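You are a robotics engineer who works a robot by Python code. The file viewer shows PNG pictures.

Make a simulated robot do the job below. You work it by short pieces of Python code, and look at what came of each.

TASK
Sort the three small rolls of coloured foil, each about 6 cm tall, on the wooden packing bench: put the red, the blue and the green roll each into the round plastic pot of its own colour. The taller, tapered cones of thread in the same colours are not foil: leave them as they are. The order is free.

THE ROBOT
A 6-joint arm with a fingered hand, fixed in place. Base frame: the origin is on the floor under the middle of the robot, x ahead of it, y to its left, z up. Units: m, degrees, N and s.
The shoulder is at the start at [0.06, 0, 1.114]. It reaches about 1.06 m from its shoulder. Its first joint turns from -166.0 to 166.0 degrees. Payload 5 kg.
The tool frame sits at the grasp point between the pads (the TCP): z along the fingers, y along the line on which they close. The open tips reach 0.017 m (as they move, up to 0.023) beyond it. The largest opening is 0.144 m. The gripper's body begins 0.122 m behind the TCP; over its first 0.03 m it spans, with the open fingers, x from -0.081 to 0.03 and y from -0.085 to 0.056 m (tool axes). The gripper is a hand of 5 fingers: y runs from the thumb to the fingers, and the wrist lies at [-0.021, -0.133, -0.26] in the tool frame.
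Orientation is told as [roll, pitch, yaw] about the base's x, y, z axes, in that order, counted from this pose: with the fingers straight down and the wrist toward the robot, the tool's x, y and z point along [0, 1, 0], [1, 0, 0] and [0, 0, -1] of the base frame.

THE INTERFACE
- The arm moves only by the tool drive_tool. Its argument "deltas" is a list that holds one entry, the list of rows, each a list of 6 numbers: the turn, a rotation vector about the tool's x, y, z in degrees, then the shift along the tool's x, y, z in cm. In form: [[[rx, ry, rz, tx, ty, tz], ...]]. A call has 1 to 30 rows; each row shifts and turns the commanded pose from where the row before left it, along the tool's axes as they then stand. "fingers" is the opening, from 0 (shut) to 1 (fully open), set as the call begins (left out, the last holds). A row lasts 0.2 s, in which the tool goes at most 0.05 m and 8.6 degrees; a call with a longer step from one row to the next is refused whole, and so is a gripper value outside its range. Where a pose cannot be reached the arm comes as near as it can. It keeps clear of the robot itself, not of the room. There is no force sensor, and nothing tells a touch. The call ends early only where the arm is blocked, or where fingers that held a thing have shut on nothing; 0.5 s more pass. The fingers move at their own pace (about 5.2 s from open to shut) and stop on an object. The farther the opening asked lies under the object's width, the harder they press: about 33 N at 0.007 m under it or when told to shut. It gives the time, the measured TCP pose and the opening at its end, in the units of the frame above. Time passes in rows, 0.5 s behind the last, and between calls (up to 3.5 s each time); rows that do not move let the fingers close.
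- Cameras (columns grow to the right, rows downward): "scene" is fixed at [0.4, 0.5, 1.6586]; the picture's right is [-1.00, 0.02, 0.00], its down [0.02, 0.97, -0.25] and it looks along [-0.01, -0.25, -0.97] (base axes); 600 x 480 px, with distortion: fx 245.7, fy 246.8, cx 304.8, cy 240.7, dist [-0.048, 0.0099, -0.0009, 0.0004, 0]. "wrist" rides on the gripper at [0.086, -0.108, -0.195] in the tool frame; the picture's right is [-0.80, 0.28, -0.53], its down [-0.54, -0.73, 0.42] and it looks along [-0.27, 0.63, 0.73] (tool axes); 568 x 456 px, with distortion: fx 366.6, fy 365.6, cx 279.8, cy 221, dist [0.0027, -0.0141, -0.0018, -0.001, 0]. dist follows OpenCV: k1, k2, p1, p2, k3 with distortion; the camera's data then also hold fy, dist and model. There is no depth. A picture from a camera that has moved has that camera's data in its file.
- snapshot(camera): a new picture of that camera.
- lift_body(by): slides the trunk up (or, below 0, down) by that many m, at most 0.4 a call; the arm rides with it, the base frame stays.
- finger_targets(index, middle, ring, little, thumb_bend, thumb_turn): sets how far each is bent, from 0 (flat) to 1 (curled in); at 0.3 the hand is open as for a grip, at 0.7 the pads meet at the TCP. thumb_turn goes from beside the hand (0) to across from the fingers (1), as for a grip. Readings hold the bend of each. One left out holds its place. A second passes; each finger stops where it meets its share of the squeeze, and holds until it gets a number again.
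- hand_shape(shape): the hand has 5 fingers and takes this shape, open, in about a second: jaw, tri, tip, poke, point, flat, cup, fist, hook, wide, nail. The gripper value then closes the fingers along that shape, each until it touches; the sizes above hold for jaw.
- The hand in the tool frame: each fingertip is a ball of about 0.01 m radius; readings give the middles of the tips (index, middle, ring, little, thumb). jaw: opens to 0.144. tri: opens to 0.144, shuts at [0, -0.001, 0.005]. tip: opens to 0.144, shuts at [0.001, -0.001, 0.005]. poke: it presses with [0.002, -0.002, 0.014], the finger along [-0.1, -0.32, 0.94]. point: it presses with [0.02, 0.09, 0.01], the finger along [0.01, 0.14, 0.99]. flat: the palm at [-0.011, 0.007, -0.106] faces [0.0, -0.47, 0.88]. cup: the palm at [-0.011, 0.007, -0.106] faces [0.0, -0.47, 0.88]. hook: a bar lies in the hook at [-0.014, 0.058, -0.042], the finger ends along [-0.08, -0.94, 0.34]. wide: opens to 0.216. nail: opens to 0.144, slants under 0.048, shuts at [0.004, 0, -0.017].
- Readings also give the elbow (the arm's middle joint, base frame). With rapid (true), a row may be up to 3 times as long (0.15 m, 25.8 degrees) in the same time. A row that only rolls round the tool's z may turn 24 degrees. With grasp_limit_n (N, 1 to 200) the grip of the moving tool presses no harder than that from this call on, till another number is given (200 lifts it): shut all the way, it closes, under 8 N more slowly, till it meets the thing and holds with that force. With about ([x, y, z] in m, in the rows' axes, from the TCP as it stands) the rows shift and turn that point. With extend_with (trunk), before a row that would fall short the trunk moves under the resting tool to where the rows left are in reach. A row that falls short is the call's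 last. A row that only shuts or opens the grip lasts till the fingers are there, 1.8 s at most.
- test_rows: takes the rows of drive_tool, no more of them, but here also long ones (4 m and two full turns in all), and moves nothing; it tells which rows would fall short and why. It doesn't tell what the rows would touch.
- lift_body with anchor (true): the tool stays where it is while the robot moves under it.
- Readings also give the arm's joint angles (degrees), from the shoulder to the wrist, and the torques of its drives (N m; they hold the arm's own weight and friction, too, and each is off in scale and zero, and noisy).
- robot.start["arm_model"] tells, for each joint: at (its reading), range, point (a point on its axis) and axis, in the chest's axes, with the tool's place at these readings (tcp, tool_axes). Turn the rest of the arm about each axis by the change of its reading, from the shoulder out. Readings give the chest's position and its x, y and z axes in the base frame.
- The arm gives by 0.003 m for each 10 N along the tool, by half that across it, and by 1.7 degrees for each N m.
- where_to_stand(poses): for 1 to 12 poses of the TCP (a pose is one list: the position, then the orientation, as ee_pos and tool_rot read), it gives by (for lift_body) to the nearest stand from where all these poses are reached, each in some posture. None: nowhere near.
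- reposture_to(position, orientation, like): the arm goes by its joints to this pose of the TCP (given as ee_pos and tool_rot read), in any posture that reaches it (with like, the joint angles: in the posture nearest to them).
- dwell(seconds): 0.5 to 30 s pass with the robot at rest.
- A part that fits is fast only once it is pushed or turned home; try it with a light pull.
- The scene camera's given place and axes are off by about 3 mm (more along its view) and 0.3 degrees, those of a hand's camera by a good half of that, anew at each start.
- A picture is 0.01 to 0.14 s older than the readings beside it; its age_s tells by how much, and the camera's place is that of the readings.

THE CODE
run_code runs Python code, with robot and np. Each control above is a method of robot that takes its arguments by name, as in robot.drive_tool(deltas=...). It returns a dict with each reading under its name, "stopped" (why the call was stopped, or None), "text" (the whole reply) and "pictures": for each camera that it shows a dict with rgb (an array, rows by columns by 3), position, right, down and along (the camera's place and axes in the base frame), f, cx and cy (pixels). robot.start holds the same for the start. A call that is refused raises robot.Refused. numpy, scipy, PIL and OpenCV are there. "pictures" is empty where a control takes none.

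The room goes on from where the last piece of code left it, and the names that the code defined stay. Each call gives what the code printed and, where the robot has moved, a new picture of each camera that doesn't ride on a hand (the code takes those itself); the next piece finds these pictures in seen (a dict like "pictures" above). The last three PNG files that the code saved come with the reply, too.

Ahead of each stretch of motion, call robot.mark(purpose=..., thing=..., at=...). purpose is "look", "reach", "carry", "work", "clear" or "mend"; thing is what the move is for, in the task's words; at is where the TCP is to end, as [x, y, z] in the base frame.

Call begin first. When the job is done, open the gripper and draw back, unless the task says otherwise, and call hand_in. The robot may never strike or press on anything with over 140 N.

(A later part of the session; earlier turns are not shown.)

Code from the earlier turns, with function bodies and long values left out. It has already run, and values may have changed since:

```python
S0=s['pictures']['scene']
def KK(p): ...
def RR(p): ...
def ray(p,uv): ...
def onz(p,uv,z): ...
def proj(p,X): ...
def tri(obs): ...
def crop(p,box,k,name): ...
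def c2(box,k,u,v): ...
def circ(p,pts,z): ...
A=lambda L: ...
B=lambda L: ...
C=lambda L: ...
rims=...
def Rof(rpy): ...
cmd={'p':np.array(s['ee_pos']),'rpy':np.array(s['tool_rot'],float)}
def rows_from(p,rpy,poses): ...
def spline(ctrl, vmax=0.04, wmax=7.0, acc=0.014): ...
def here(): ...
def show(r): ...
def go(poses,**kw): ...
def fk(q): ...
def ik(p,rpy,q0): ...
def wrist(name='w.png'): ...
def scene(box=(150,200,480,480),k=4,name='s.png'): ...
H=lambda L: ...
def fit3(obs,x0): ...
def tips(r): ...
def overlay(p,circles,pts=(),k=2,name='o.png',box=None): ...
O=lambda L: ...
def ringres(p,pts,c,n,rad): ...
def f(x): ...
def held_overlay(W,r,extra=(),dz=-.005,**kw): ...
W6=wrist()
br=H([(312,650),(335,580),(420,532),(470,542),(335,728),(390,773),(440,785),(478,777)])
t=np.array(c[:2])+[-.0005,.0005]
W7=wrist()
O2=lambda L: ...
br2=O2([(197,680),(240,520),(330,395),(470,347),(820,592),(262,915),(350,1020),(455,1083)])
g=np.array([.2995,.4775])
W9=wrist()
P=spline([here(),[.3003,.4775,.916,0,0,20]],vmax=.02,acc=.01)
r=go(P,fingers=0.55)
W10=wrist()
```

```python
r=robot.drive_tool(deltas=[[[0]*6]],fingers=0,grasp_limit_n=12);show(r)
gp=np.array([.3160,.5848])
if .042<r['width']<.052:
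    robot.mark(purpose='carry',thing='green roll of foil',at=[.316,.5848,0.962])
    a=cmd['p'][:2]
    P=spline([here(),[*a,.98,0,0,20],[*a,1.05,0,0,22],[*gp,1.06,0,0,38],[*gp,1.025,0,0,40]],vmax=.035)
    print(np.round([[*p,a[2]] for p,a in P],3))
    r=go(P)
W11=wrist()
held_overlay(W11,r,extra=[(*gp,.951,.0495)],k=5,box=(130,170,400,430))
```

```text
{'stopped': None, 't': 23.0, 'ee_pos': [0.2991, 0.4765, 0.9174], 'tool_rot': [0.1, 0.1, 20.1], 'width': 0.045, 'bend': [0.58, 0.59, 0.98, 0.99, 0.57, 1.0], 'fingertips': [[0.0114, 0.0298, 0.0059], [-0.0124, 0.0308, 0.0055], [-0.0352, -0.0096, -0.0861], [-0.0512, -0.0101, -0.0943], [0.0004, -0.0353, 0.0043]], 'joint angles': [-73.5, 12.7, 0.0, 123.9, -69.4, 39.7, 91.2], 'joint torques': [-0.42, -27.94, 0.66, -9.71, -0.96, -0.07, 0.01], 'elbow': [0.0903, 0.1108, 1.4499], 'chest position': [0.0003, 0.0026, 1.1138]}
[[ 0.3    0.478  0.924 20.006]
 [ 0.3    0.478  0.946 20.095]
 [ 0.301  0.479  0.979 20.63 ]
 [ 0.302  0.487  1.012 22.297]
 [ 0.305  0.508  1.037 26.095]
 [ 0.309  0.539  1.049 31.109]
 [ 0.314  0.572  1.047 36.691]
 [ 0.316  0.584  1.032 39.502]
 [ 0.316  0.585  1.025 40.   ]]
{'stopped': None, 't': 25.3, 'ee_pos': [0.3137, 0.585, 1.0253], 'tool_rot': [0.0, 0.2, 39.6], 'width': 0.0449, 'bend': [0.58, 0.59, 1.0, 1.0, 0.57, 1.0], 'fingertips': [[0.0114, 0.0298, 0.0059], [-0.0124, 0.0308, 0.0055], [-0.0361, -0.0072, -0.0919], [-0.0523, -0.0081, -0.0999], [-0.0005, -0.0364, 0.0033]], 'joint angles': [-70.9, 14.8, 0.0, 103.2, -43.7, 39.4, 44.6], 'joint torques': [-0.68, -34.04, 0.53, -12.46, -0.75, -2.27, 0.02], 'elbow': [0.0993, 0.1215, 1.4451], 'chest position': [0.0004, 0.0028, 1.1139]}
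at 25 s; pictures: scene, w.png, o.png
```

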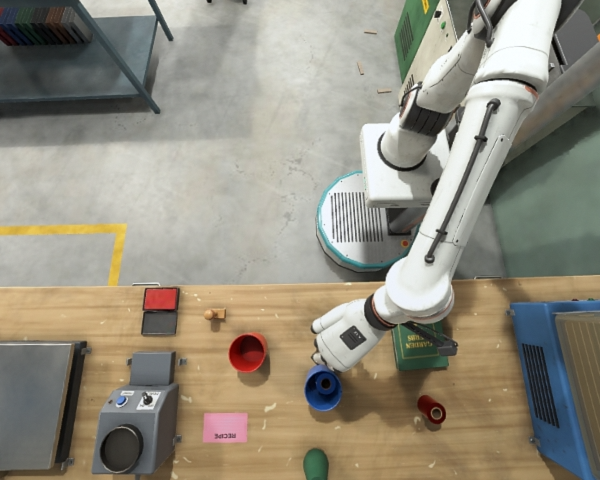

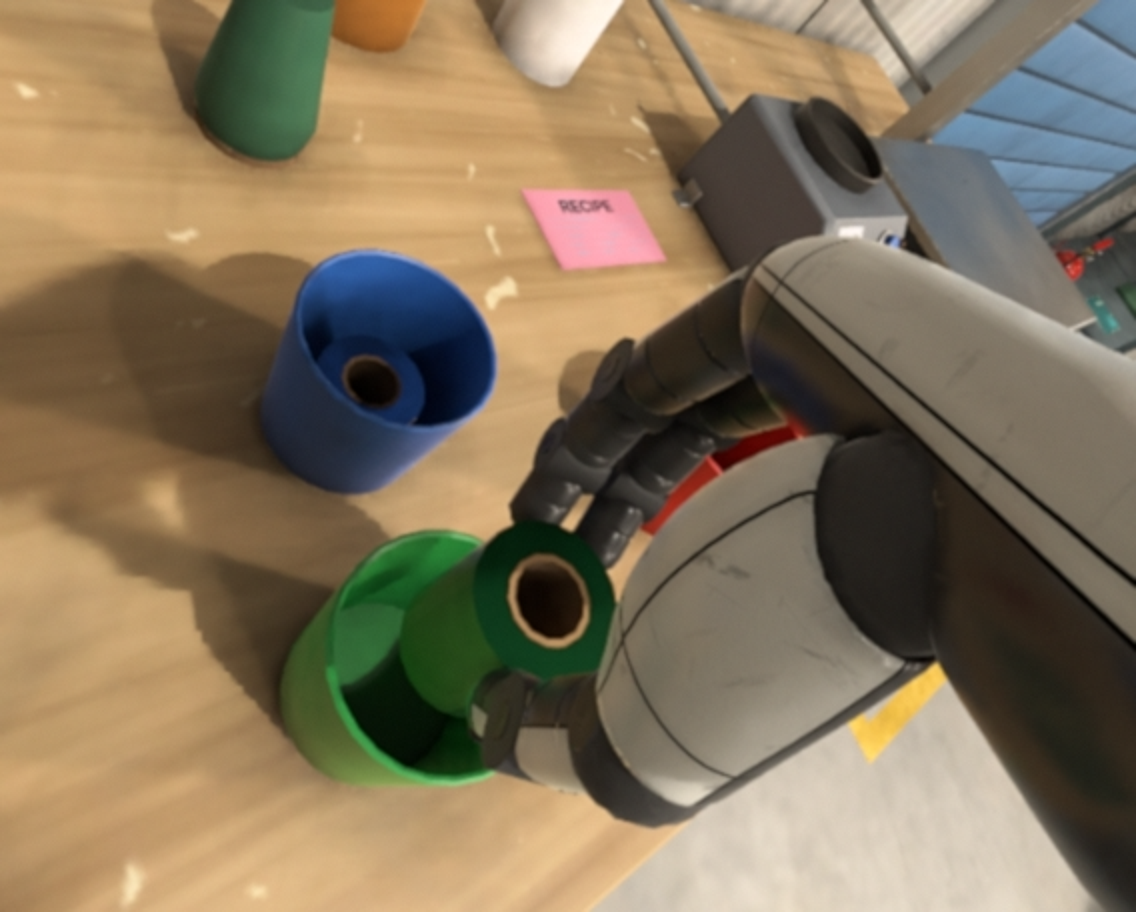

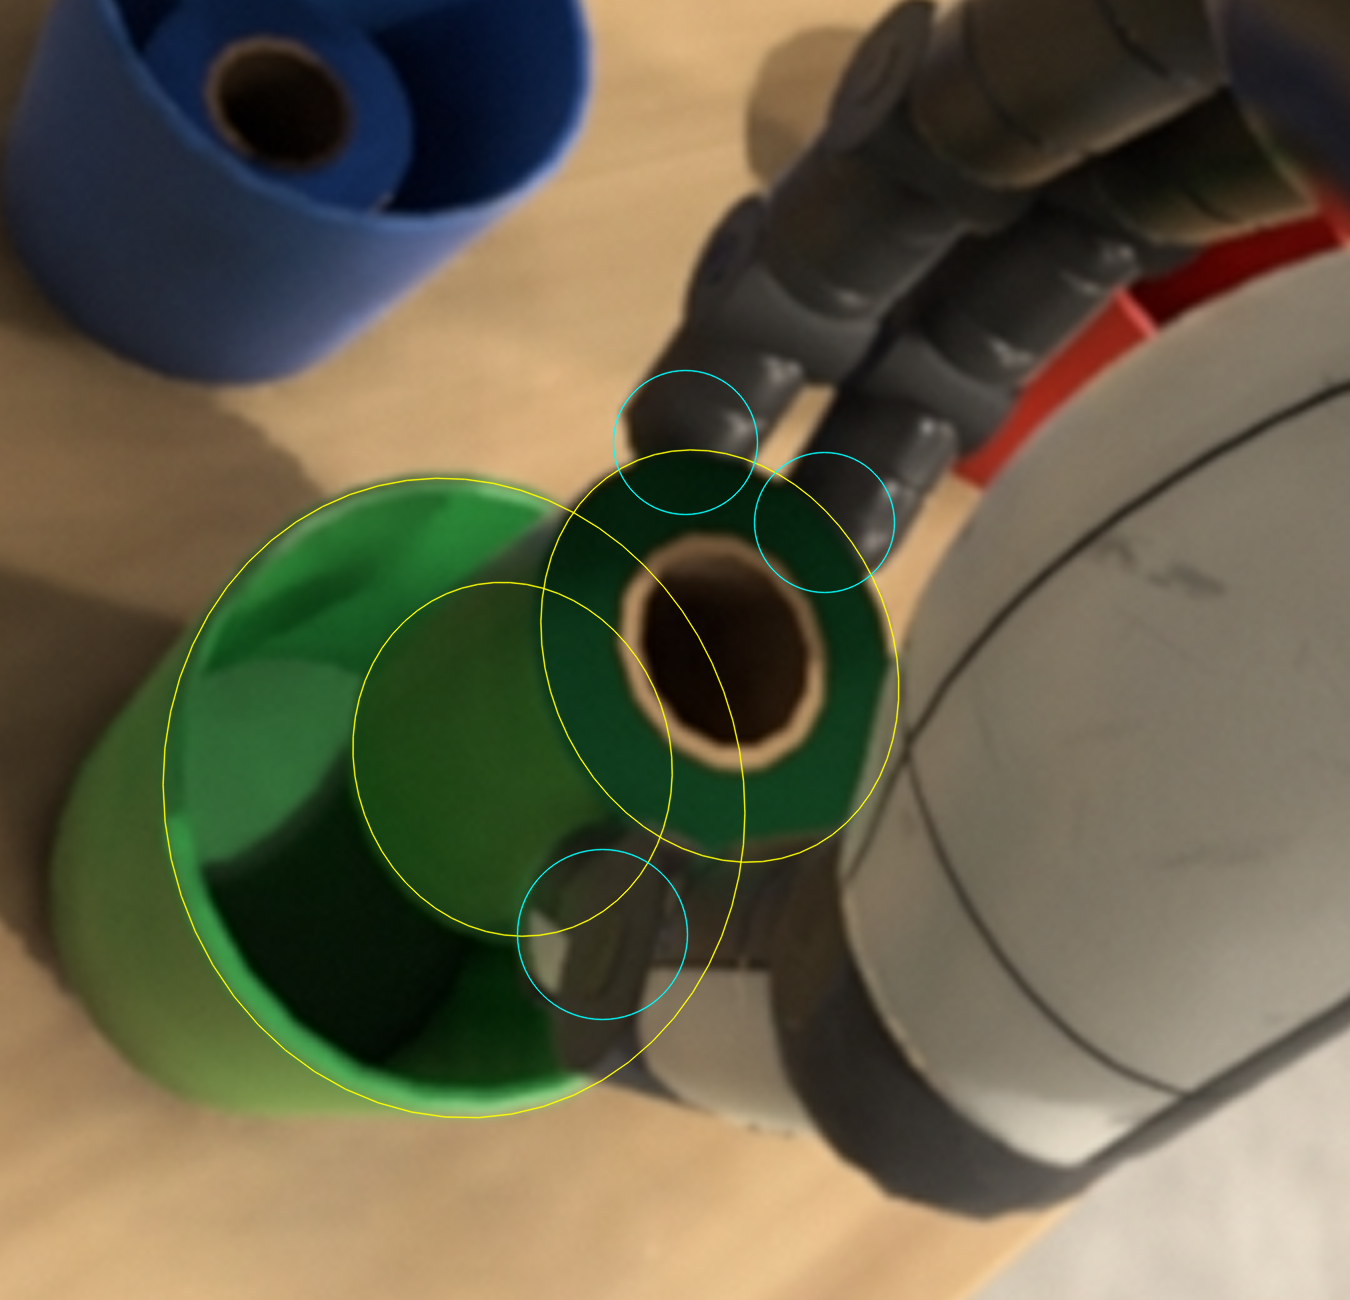

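```python
t=gp+[.002,.0005]
robot.mark(purpose='carry',thing='green roll of foil',at=[float(t[0]),float(t[1]),0.963])
P=spline([here(),[*t,.995,0,0,40],[*t,.963,0,0,40]],vmax=.02,acc=.009)
r=go(P)
if r['stopped'] is None and np.linalg.norm(np.array(r['ee_pos'][:2])-gp)<.005:
    robot.mark(purpose='clear',thing='green roll of foil',at=[float(t[0]),float(t[1]),0.963])
    r=robot.drive_tool(deltas=[[[0]*6]],fingers=0.38);show(r)
W12=wrist();S12=scene()
```

```text
{'stopped': None, 't': 26.9, 'ee_pos': [0.3176, 0.585, 0.9644], 'tool_rot': [0.1, 0.2, 40.2], 'width': 0.0449, 'bend': [0.58, 0.59, 1.0, 1.0, 0.57, 1.0], 'fingertips': [[0.0114, 0.0298, 0.0059], [-0.0124, 0.0308, 0.0055], [-0.0361, -0.0072, -0.0919], [-0.0523, -0.0081, -0.0999], [-0.0005, -0.0364, 0.0033]], 'joint angles': [-70.5, 19.5, 0.0, 106.5, -49.3, 31.4, 55.3], 'joint torques': [-0.18, -35.25, 0.72, -11.29, -0.68, -1.84, 0.04], 'elbow': [0.1112, 0.146, 1.4362], 'chest position': [0.0004, 0.0029, 1.1139]}
{'stopped': None, 't': 28.4, 'ee_pos': [0.3166, 0.5858, 0.9638], 'tool_rot': [0.1, 0.2, 40.2], 'width': 0.0526, 'bend': [0.55, 0.55, 0.98, 0.99, 0.55, 1.0], 'fingertips': [[0.0137, 0.0361, 0.0061], [-0.0126, 0.0374, 0.006], [-0.0346, -0.0088, -0.0853], [-0.052, -0.0113, -0.0924], [-0.0005, -0.0377, 0.0044]], 'joint angles': [-70.5, 19.4, 0.0, 106.5, -49.2, 31.5, 55.1], 'joint torques': [-0.3, -33.27, 0.72, -11.12, -0.59, -1.69, -0.05], 'elbow': [0.1094, 0.1469, 1.4342], 'chest position': [0.0004, 0.0028, 1.1139]}
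at 28 s; pictures: scene, w.png, s.png
```

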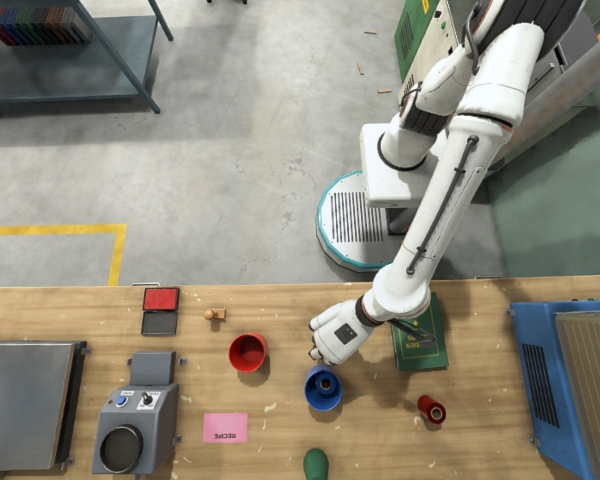

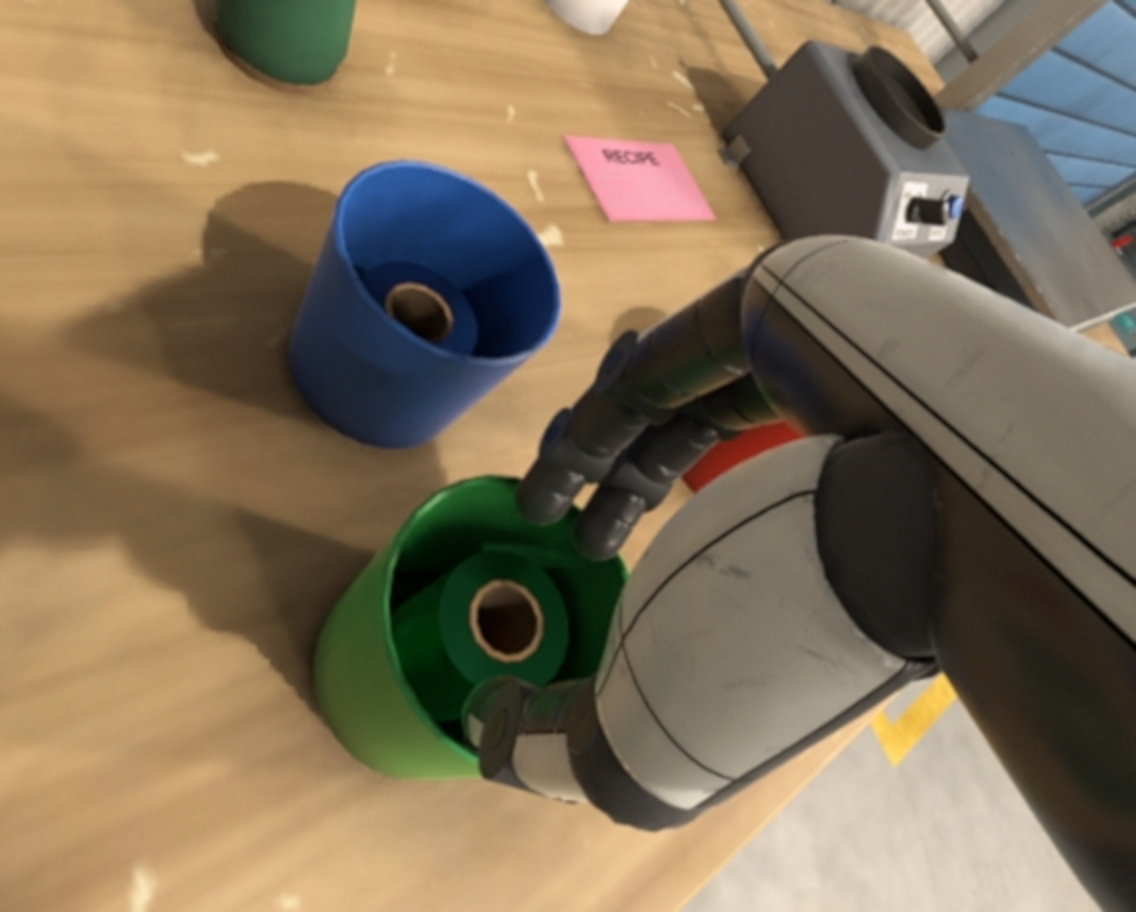

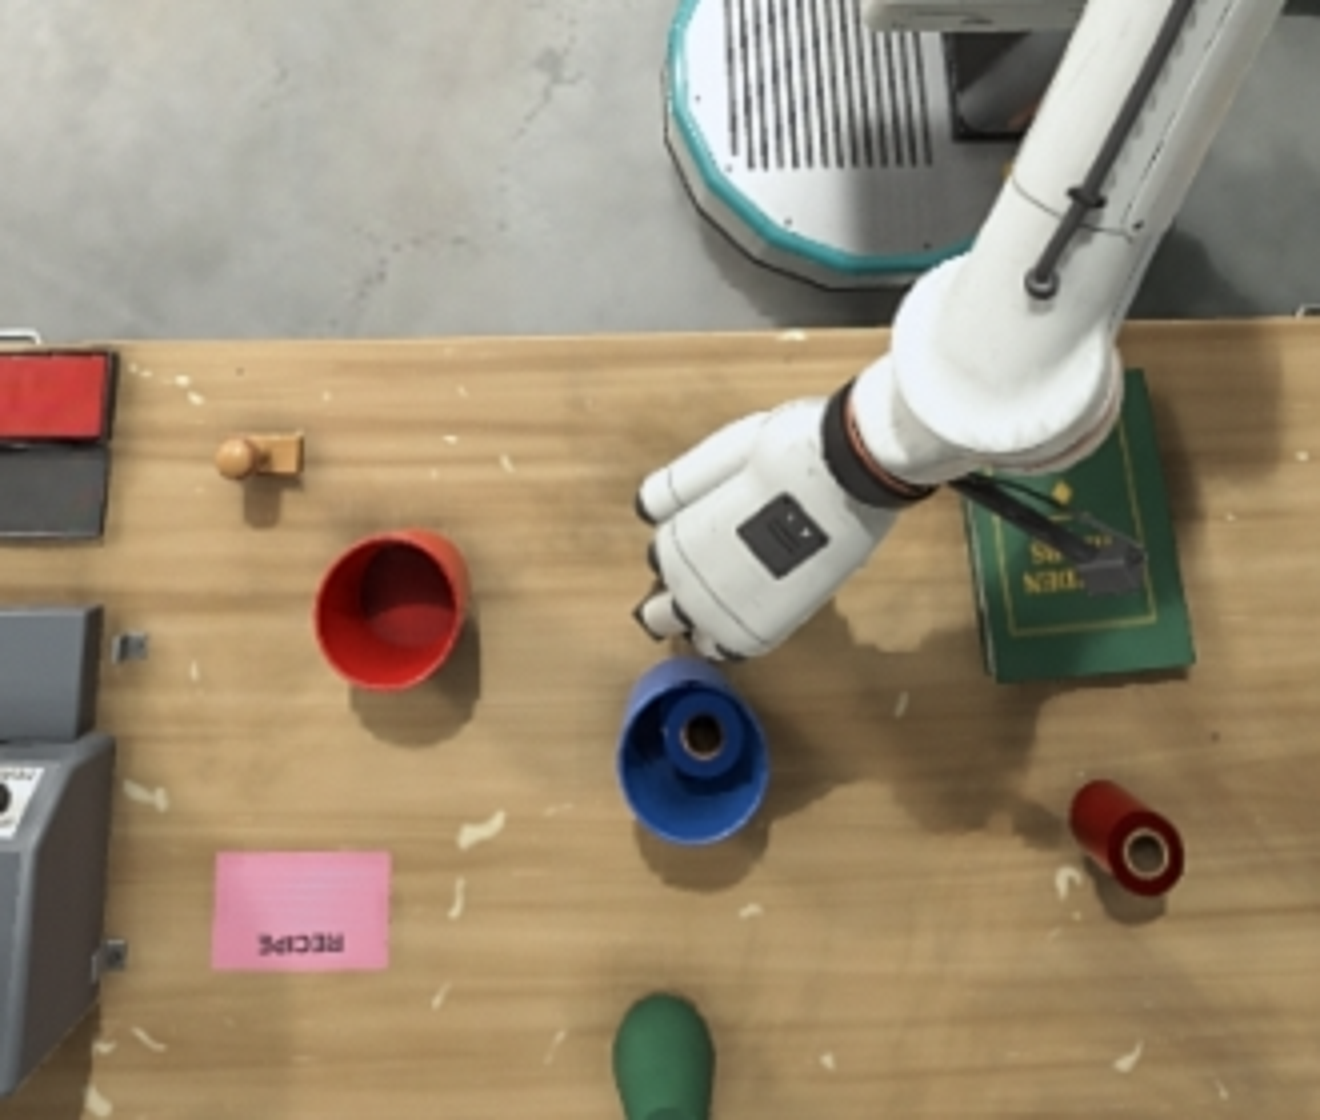

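```python
g=np.array([.0505,.801])
robot.mark(purpose='reach',thing='red roll of foil',at=[.0505,.801,0.916])
P=spline([here(),[*t,1.02,0,0,40],[.22,.66,1.05,0,0,52],[*g,1.04,0,0,75],[*g,1.0,0,0,75],[*g,.965,0,0,75]])
print(np.round([[*p,a[2]] for p,a in P],3))
tr=robot.test_rows(deltas=[rows_from(cmd['p'],cmd['rpy'],P)])['text'];print(tr)
if 'every row' in tr: r=go(P,fingers=0.6)
W13=wrist();S13=scene()
overlay(W13,[(*g,.921,.0262),(*g,.861,.0262)],tips(r),k=5,box=(150,170,400,430))
```

```text
[[3.1800e-01 5.8600e-01 9.7100e-01 4.0042e+01]
 [3.1300e-01 5.8900e-01 9.9100e-01 4.0628e+01]
 [2.9400e-01 6.0400e-01 1.0160e+00 4.2970e+01]
 [2.6600e-01 6.2500e-01 1.0310e+00 4.6456e+01]
 [2.3700e-01 6.4900e-01 1.0380e+00 5.0200e+01]
 [2.0700e-01 6.7200e-01 1.0420e+00 5.4040e+01]
 [1.7700e-01 6.9600e-01 1.0430e+00 5.7939e+01]
 [1.4800e-01 7.2000e-01 1.0430e+00 6.1874e+01]
 [1.1800e-01 7.4500e-01 1.0410e+00 6.5825e+01]
 [8.9000e-02 7.6900e-01 1.0350e+00 6.9758e+01]
 [6.2000e-02 7.9100e-01 1.0210e+00 7.3421e+01]
 [5.1000e-02 8.0000e-01 9.9200e-01 7.4908e+01]
 [5.1000e-02 8.0100e-01 9.7200e-01 7.4999e+01]
 [5.0000e-02 8.0100e-01 9.6500e-01 7.5000e+01]]
every row is in reach
fingertips at the last pose, as now bent (base frame): [[0.047, 0.839, 0.961], [0.072, 0.834, 0.961], [0.082, 0.783, 1.052], [0.098, 0.777, 1.06], [0.04, 0.765, 0.963]]
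{'stopped': None, 't': 31.7, 'ee_pos': [0.0509, 0.7996, 0.9682], 'tool_rot': [0.0, 0.0, 75.0], 'width': 0.0873, 'bend': [0.46, 0.46, 0.95, 0.96, 0.46, 1.0], 'fingertips': [[0.0133, 0.0539, 0.0057], [-0.013, 0.0537, 0.0064], [-0.0353, -0.0095, -0.0797], [-0.0511, -0.0116, -0.088], [-0.0002, -0.0542, 0.0045]], 'joint angles': [-91.9, 42.4, 0.0, 69.7, -28.3, 38.6, 19.2], 'joint torques': [-0.15, -45.55, 0.76, -12.11, -0.39, -2.71, 0.01], 'elbow': [0.0472, 0.2668, 1.3514], 'chest position': [0.0001, 0.0029, 1.1137]}
at 32 s; pictures: scene, w.png, s.png, o.png
```

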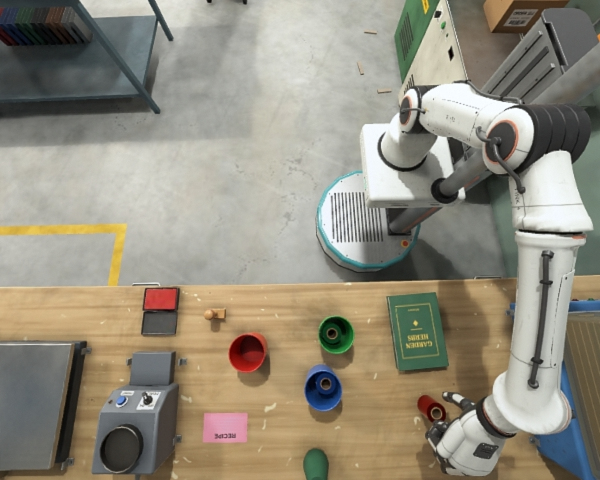

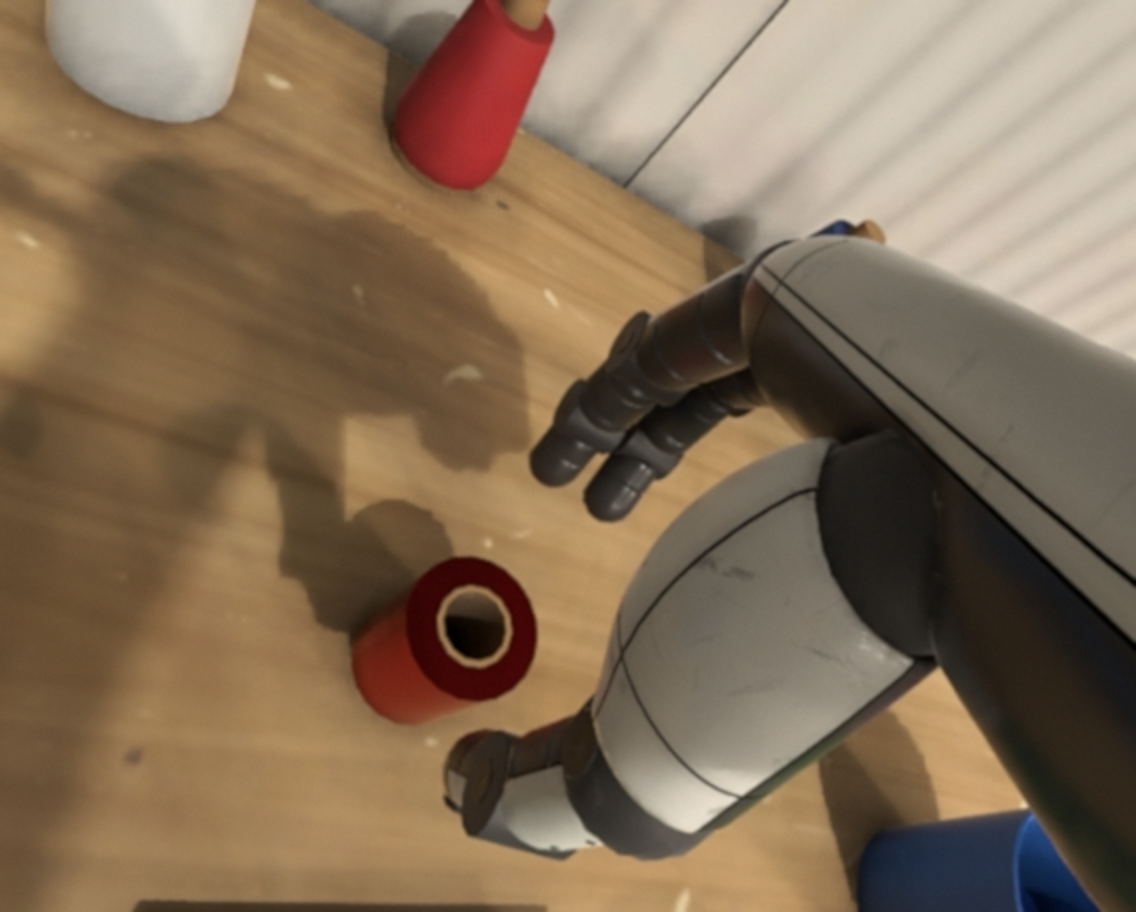

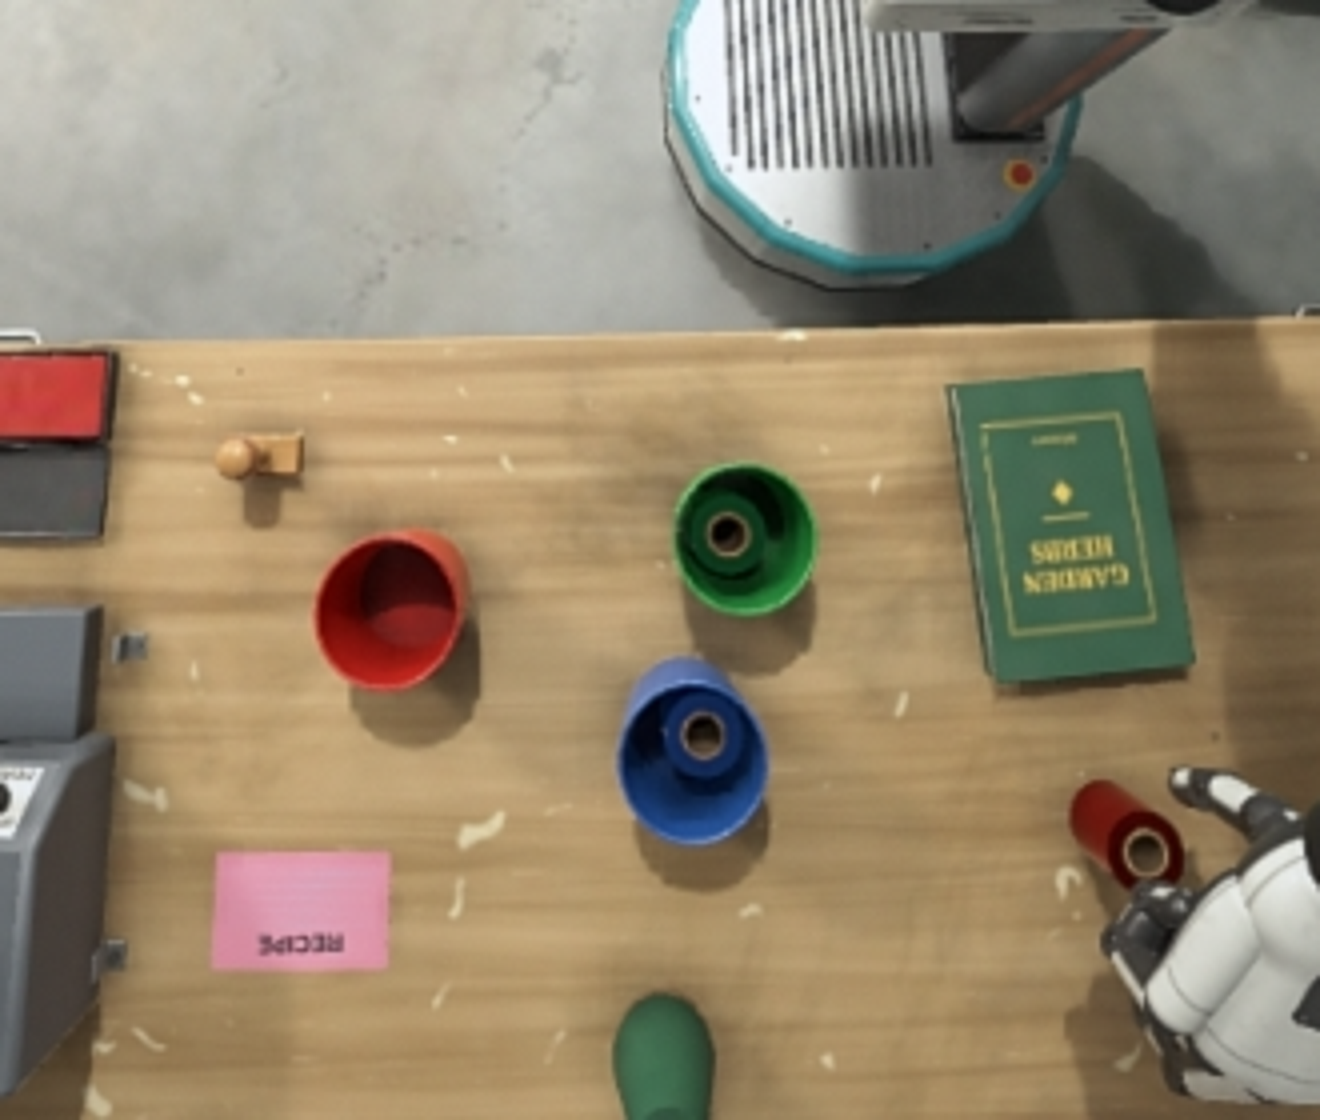

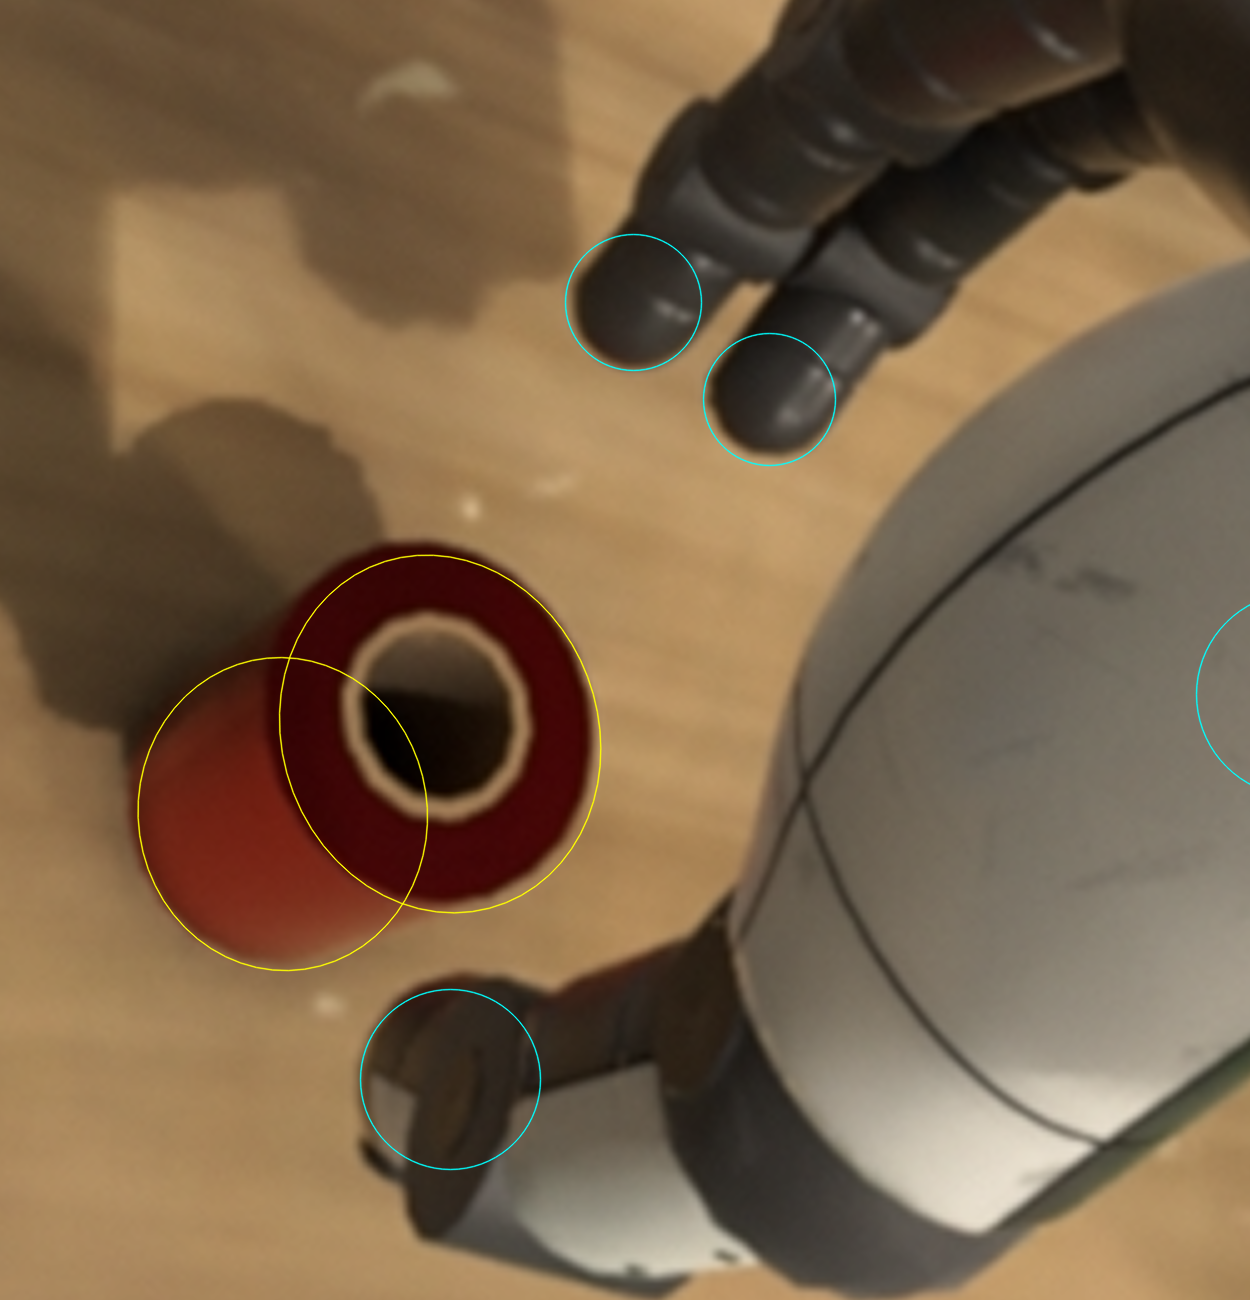

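```python
rt=O2([(268,700),(310,585),(420,540),(540,600),(592,740),(555,850),(440,903),(320,845)])
c,e=circ(W13,rt,.922);print(c,e)
robot.mark(purpose='reach',thing='red roll of foil',at=[float(c[0]),float(c[1]),0.916])
P=spline([here(),[c[0],c[1],.9155,0,0,75]],vmax=.02,acc=.01)
r=go(P,fingers=0.55)
W14=wrist()
held_overlay(W14,r,k=5,box=(150,170,400,430))
```

```text
[0.0482 0.8021 0.0264] 0.0003
{'stopped': None, 't': 33.1, 'ee_pos': [0.0483, 0.8019, 0.9158], 'tool_rot': [0.0, 0.0, 75.0], 'width': 0.0791, 'bend': [0.48, 0.48, 0.95, 0.96, 0.48, 1.0], 'fingertips': [[0.0111, 0.0494, 0.0054], [-0.0122, 0.0496, 0.0059], [-0.0353, -0.0095, -0.0797], [-0.0513, -0.0122, -0.0876], [0.0, -0.0502, 0.0042]], 'joint angles': [-92.2, 46.0, 0.0, 71.2, -30.1, 33.2, 24.6], 'joint torques': [-0.87, -45.65, 0.61, -12.18, -0.26, -2.42, -0.04], 'elbow': [0.0477, 0.2822, 1.3295], 'chest position': [0.0001, 0.003, 1.1137]}
at 33 s; pictures: scene, w.png, o.png
```

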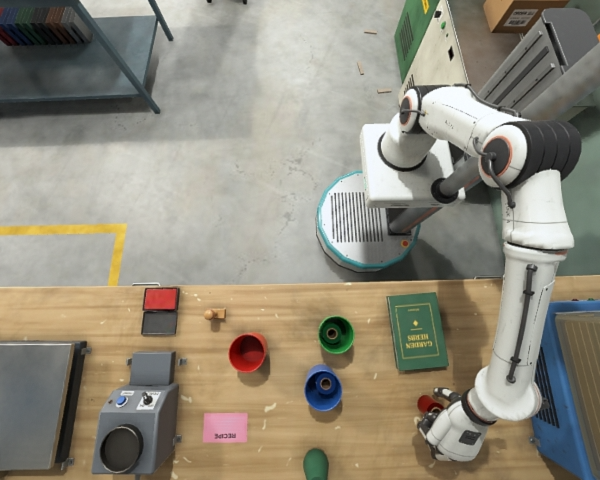

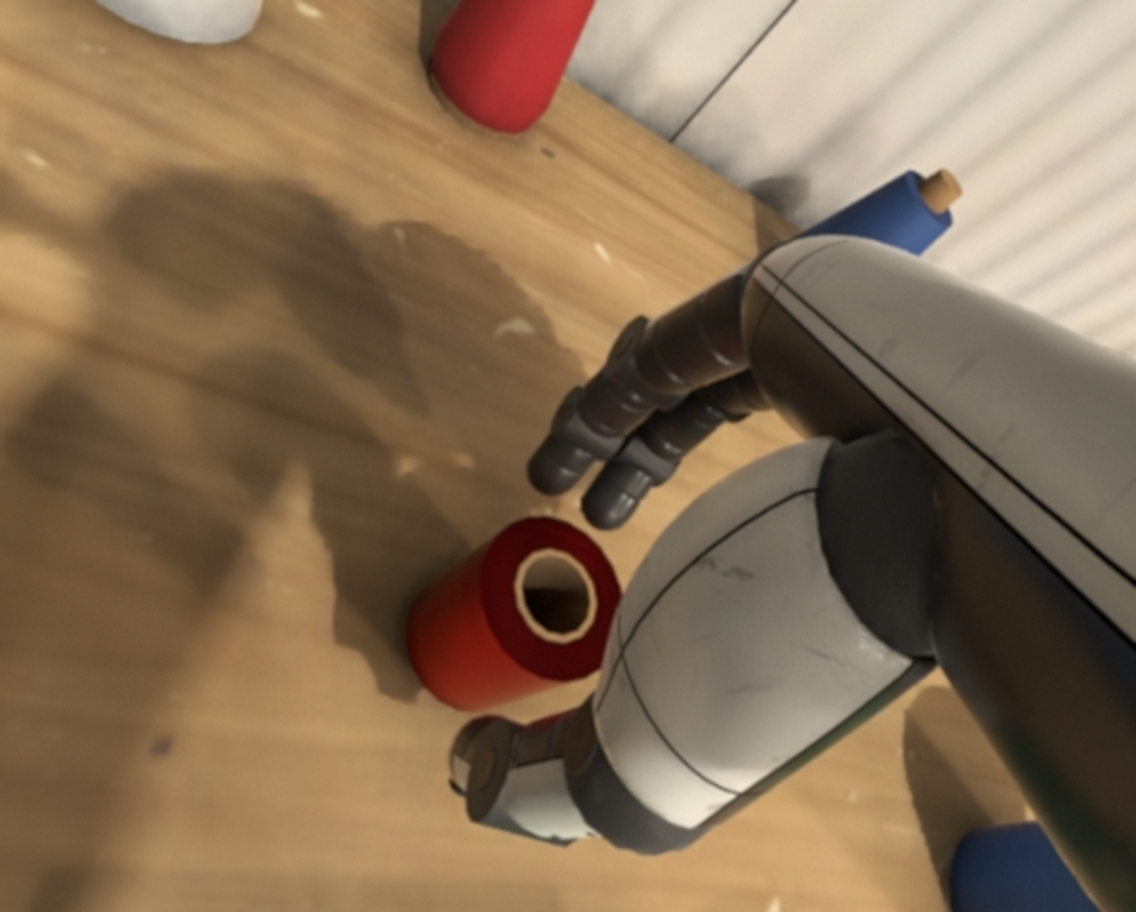

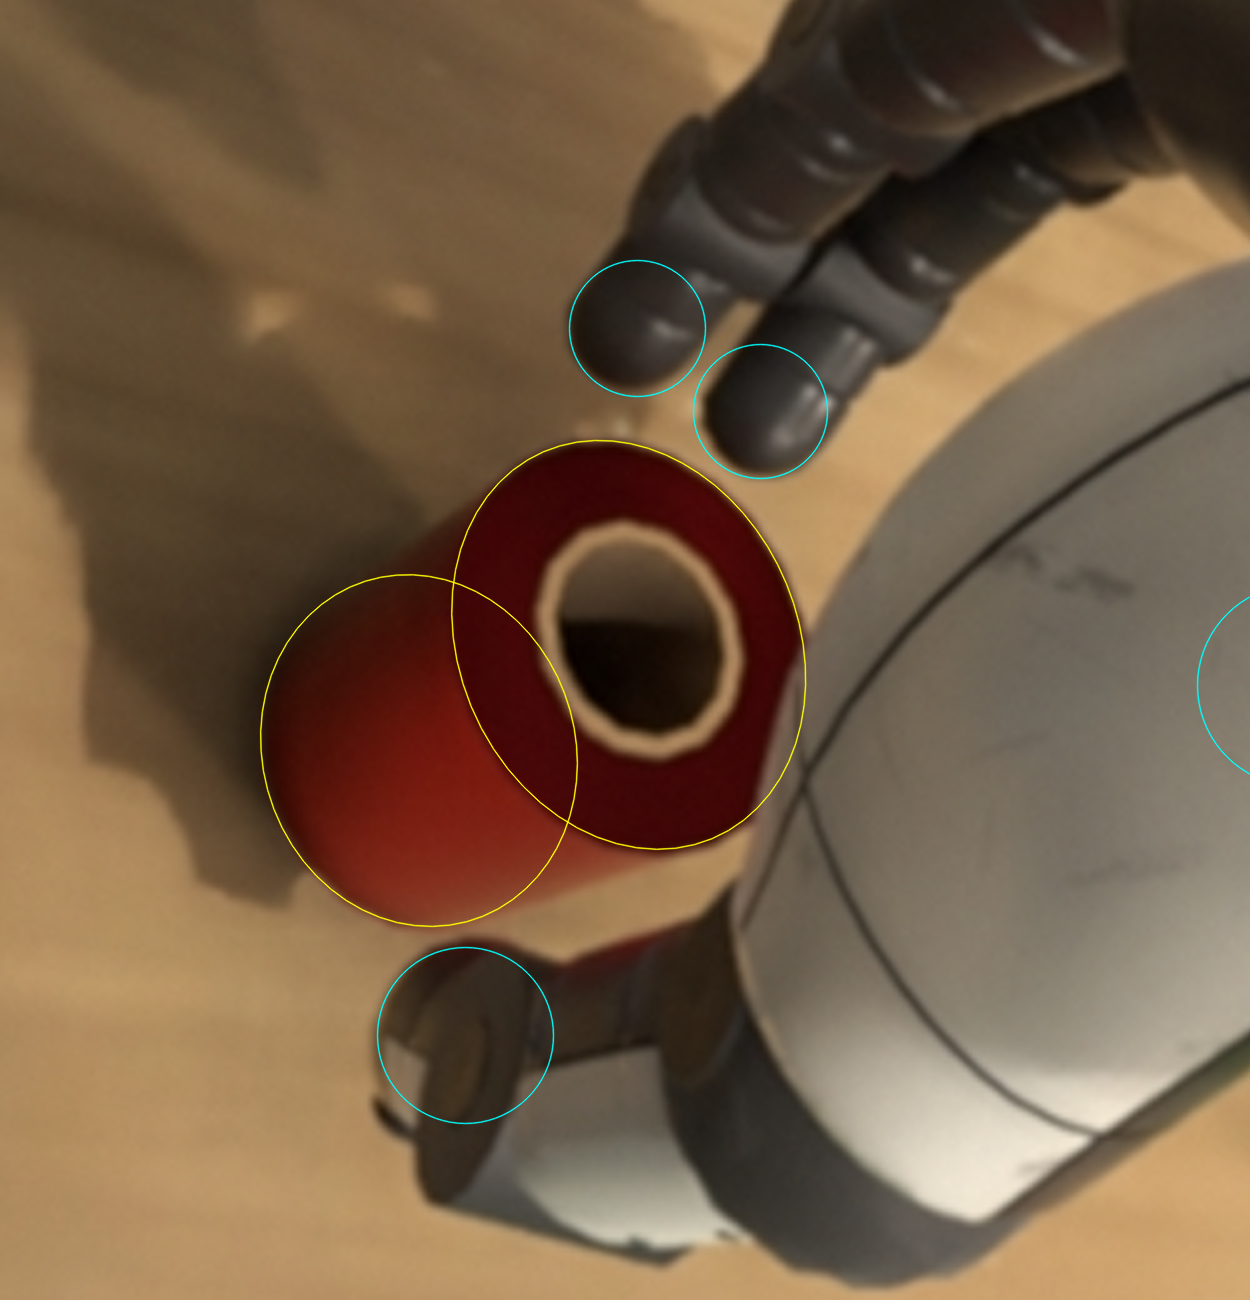

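```python
r=robot.drive_tool(deltas=[[[0]*6]],fingers=0,grasp_limit_n=12);show(r)
rp=np.array([.5610,.6280])
if .042<r['width']<.052:
    robot.mark(purpose='carry',thing='red roll of foil',at=[.561,.628,0.964])
    a=cmd['p'][:2]
    P=spline([here(),[*a,.99,0,0,75],[.15,.768,1.075,0,0,70],[.50,.649,1.08,0,0,50],[*rp,1.06,0,0,47],[*rp,1.027,0,0,47]],vmax=.045)
    print(np.round([[*p,a[2]] for p,a in P],3))
    r=go(P)
W15=wrist()
held_overlay(W15,r,extra=[(*rp,.952,.0495)],k=5,box=(130,170,400,430))
```

```text
{'stopped': None, 't': 35.2, 'ee_pos': [0.0482, 0.802, 0.9155], 'tool_rot': [0.0, 0.0, 75.0], 'width': 0.0457, 'bend': [0.59, 0.59, 0.99, 1.0, 0.56, 1.0], 'fingertips': [[0.0119, 0.0303, 0.0054], [-0.0137, 0.0312, 0.0052], [-0.0349, -0.0097, -0.086], [-0.0506, -0.01, -0.0933], [0.0001, -0.036, 0.0036]], 'joint angles': [-92.2, 46.0, 0.0, 71.2, -30.1, 33.2, 24.6], 'joint torques': [-0.56, -46.82, 0.67, -12.38, -0.37, -2.67, -0.02], 'elbow': [0.0492, 0.2821, 1.3309], 'chest position': [0.0001, 0.003, 1.1137]}
[[4.8000e-02 8.0200e-01 9.2400e-01 7.4990e+01]
 [5.1000e-02 8.0100e-01 9.4500e-01 7.4857e+01]
 [6.3000e-02 7.9700e-01 9.7700e-01 7.4264e+01]
 [8.9000e-02 7.8800e-01 1.0090e+00 7.2915e+01]
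 [1.2300e-01 7.7700e-01 1.0320e+00 7.1121e+01]
 [1.6100e-01 7.6400e-01 1.0480e+00 6.9097e+01]
 [2.0100e-01 7.5100e-01 1.0590e+00 6.6946e+01]
 [2.4100e-01 7.3700e-01 1.0660e+00 6.4724e+01]
 [2.8100e-01 7.2300e-01 1.0710e+00 6.2465e+01]
 [3.2200e-01 7.1000e-01 1.0740e+00 6.0186e+01]
 [3.6200e-01 6.9600e-01 1.0760e+00 5.7898e+01]
 [4.0300e-01 6.8200e-01 1.0760e+00 5.5610e+01]
 [4.4300e-01 6.6800e-01 1.0750e+00 5.3335e+01]
 [4.8400e-01 6.5400e-01 1.0720e+00 5.1092e+01]
 [5.2400e-01 6.4100e-01 1.0660e+00 4.8922e+01]
 [5.5200e-01 6.3100e-01 1.0510e+00 4.7448e+01]
 [5.6100e-01 6.2800e-01 1.0340e+00 4.7023e+01]
 [5.6100e-01 6.2800e-01 1.0270e+00 4.7000e+01]]
{'stopped': None, 't': 39.8, 'ee_pos': [0.5593, 0.6305, 1.0275], 'tool_rot': [0.0, 0.0, 47.3], 'width': 0.0454, 'bend': [0.59, 0.59, 1.0, 1.0, 0.56, 1.0], 'fingertips': [[0.0119, 0.0303, 0.0054], [-0.0127, 0.0309, 0.0042], [-0.0347, -0.0064, -0.0922], [-0.0515, -0.0067, -0.1002], [0.0001, -0.036, 0.0036]], 'joint angles': [-50.5, 40.7, 0.0, 64.1, -14.6, 44.3, -6.5], 'joint torques': [-0.75, -45.75, 0.52, -13.37, 0.04, -2.78, 0.04], 'elbow': [0.2263, 0.2021, 1.356], 'chest position': [0.0012, 0.0036, 1.1133]}
at 40 s; pictures: scene, w.png, o.png
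```

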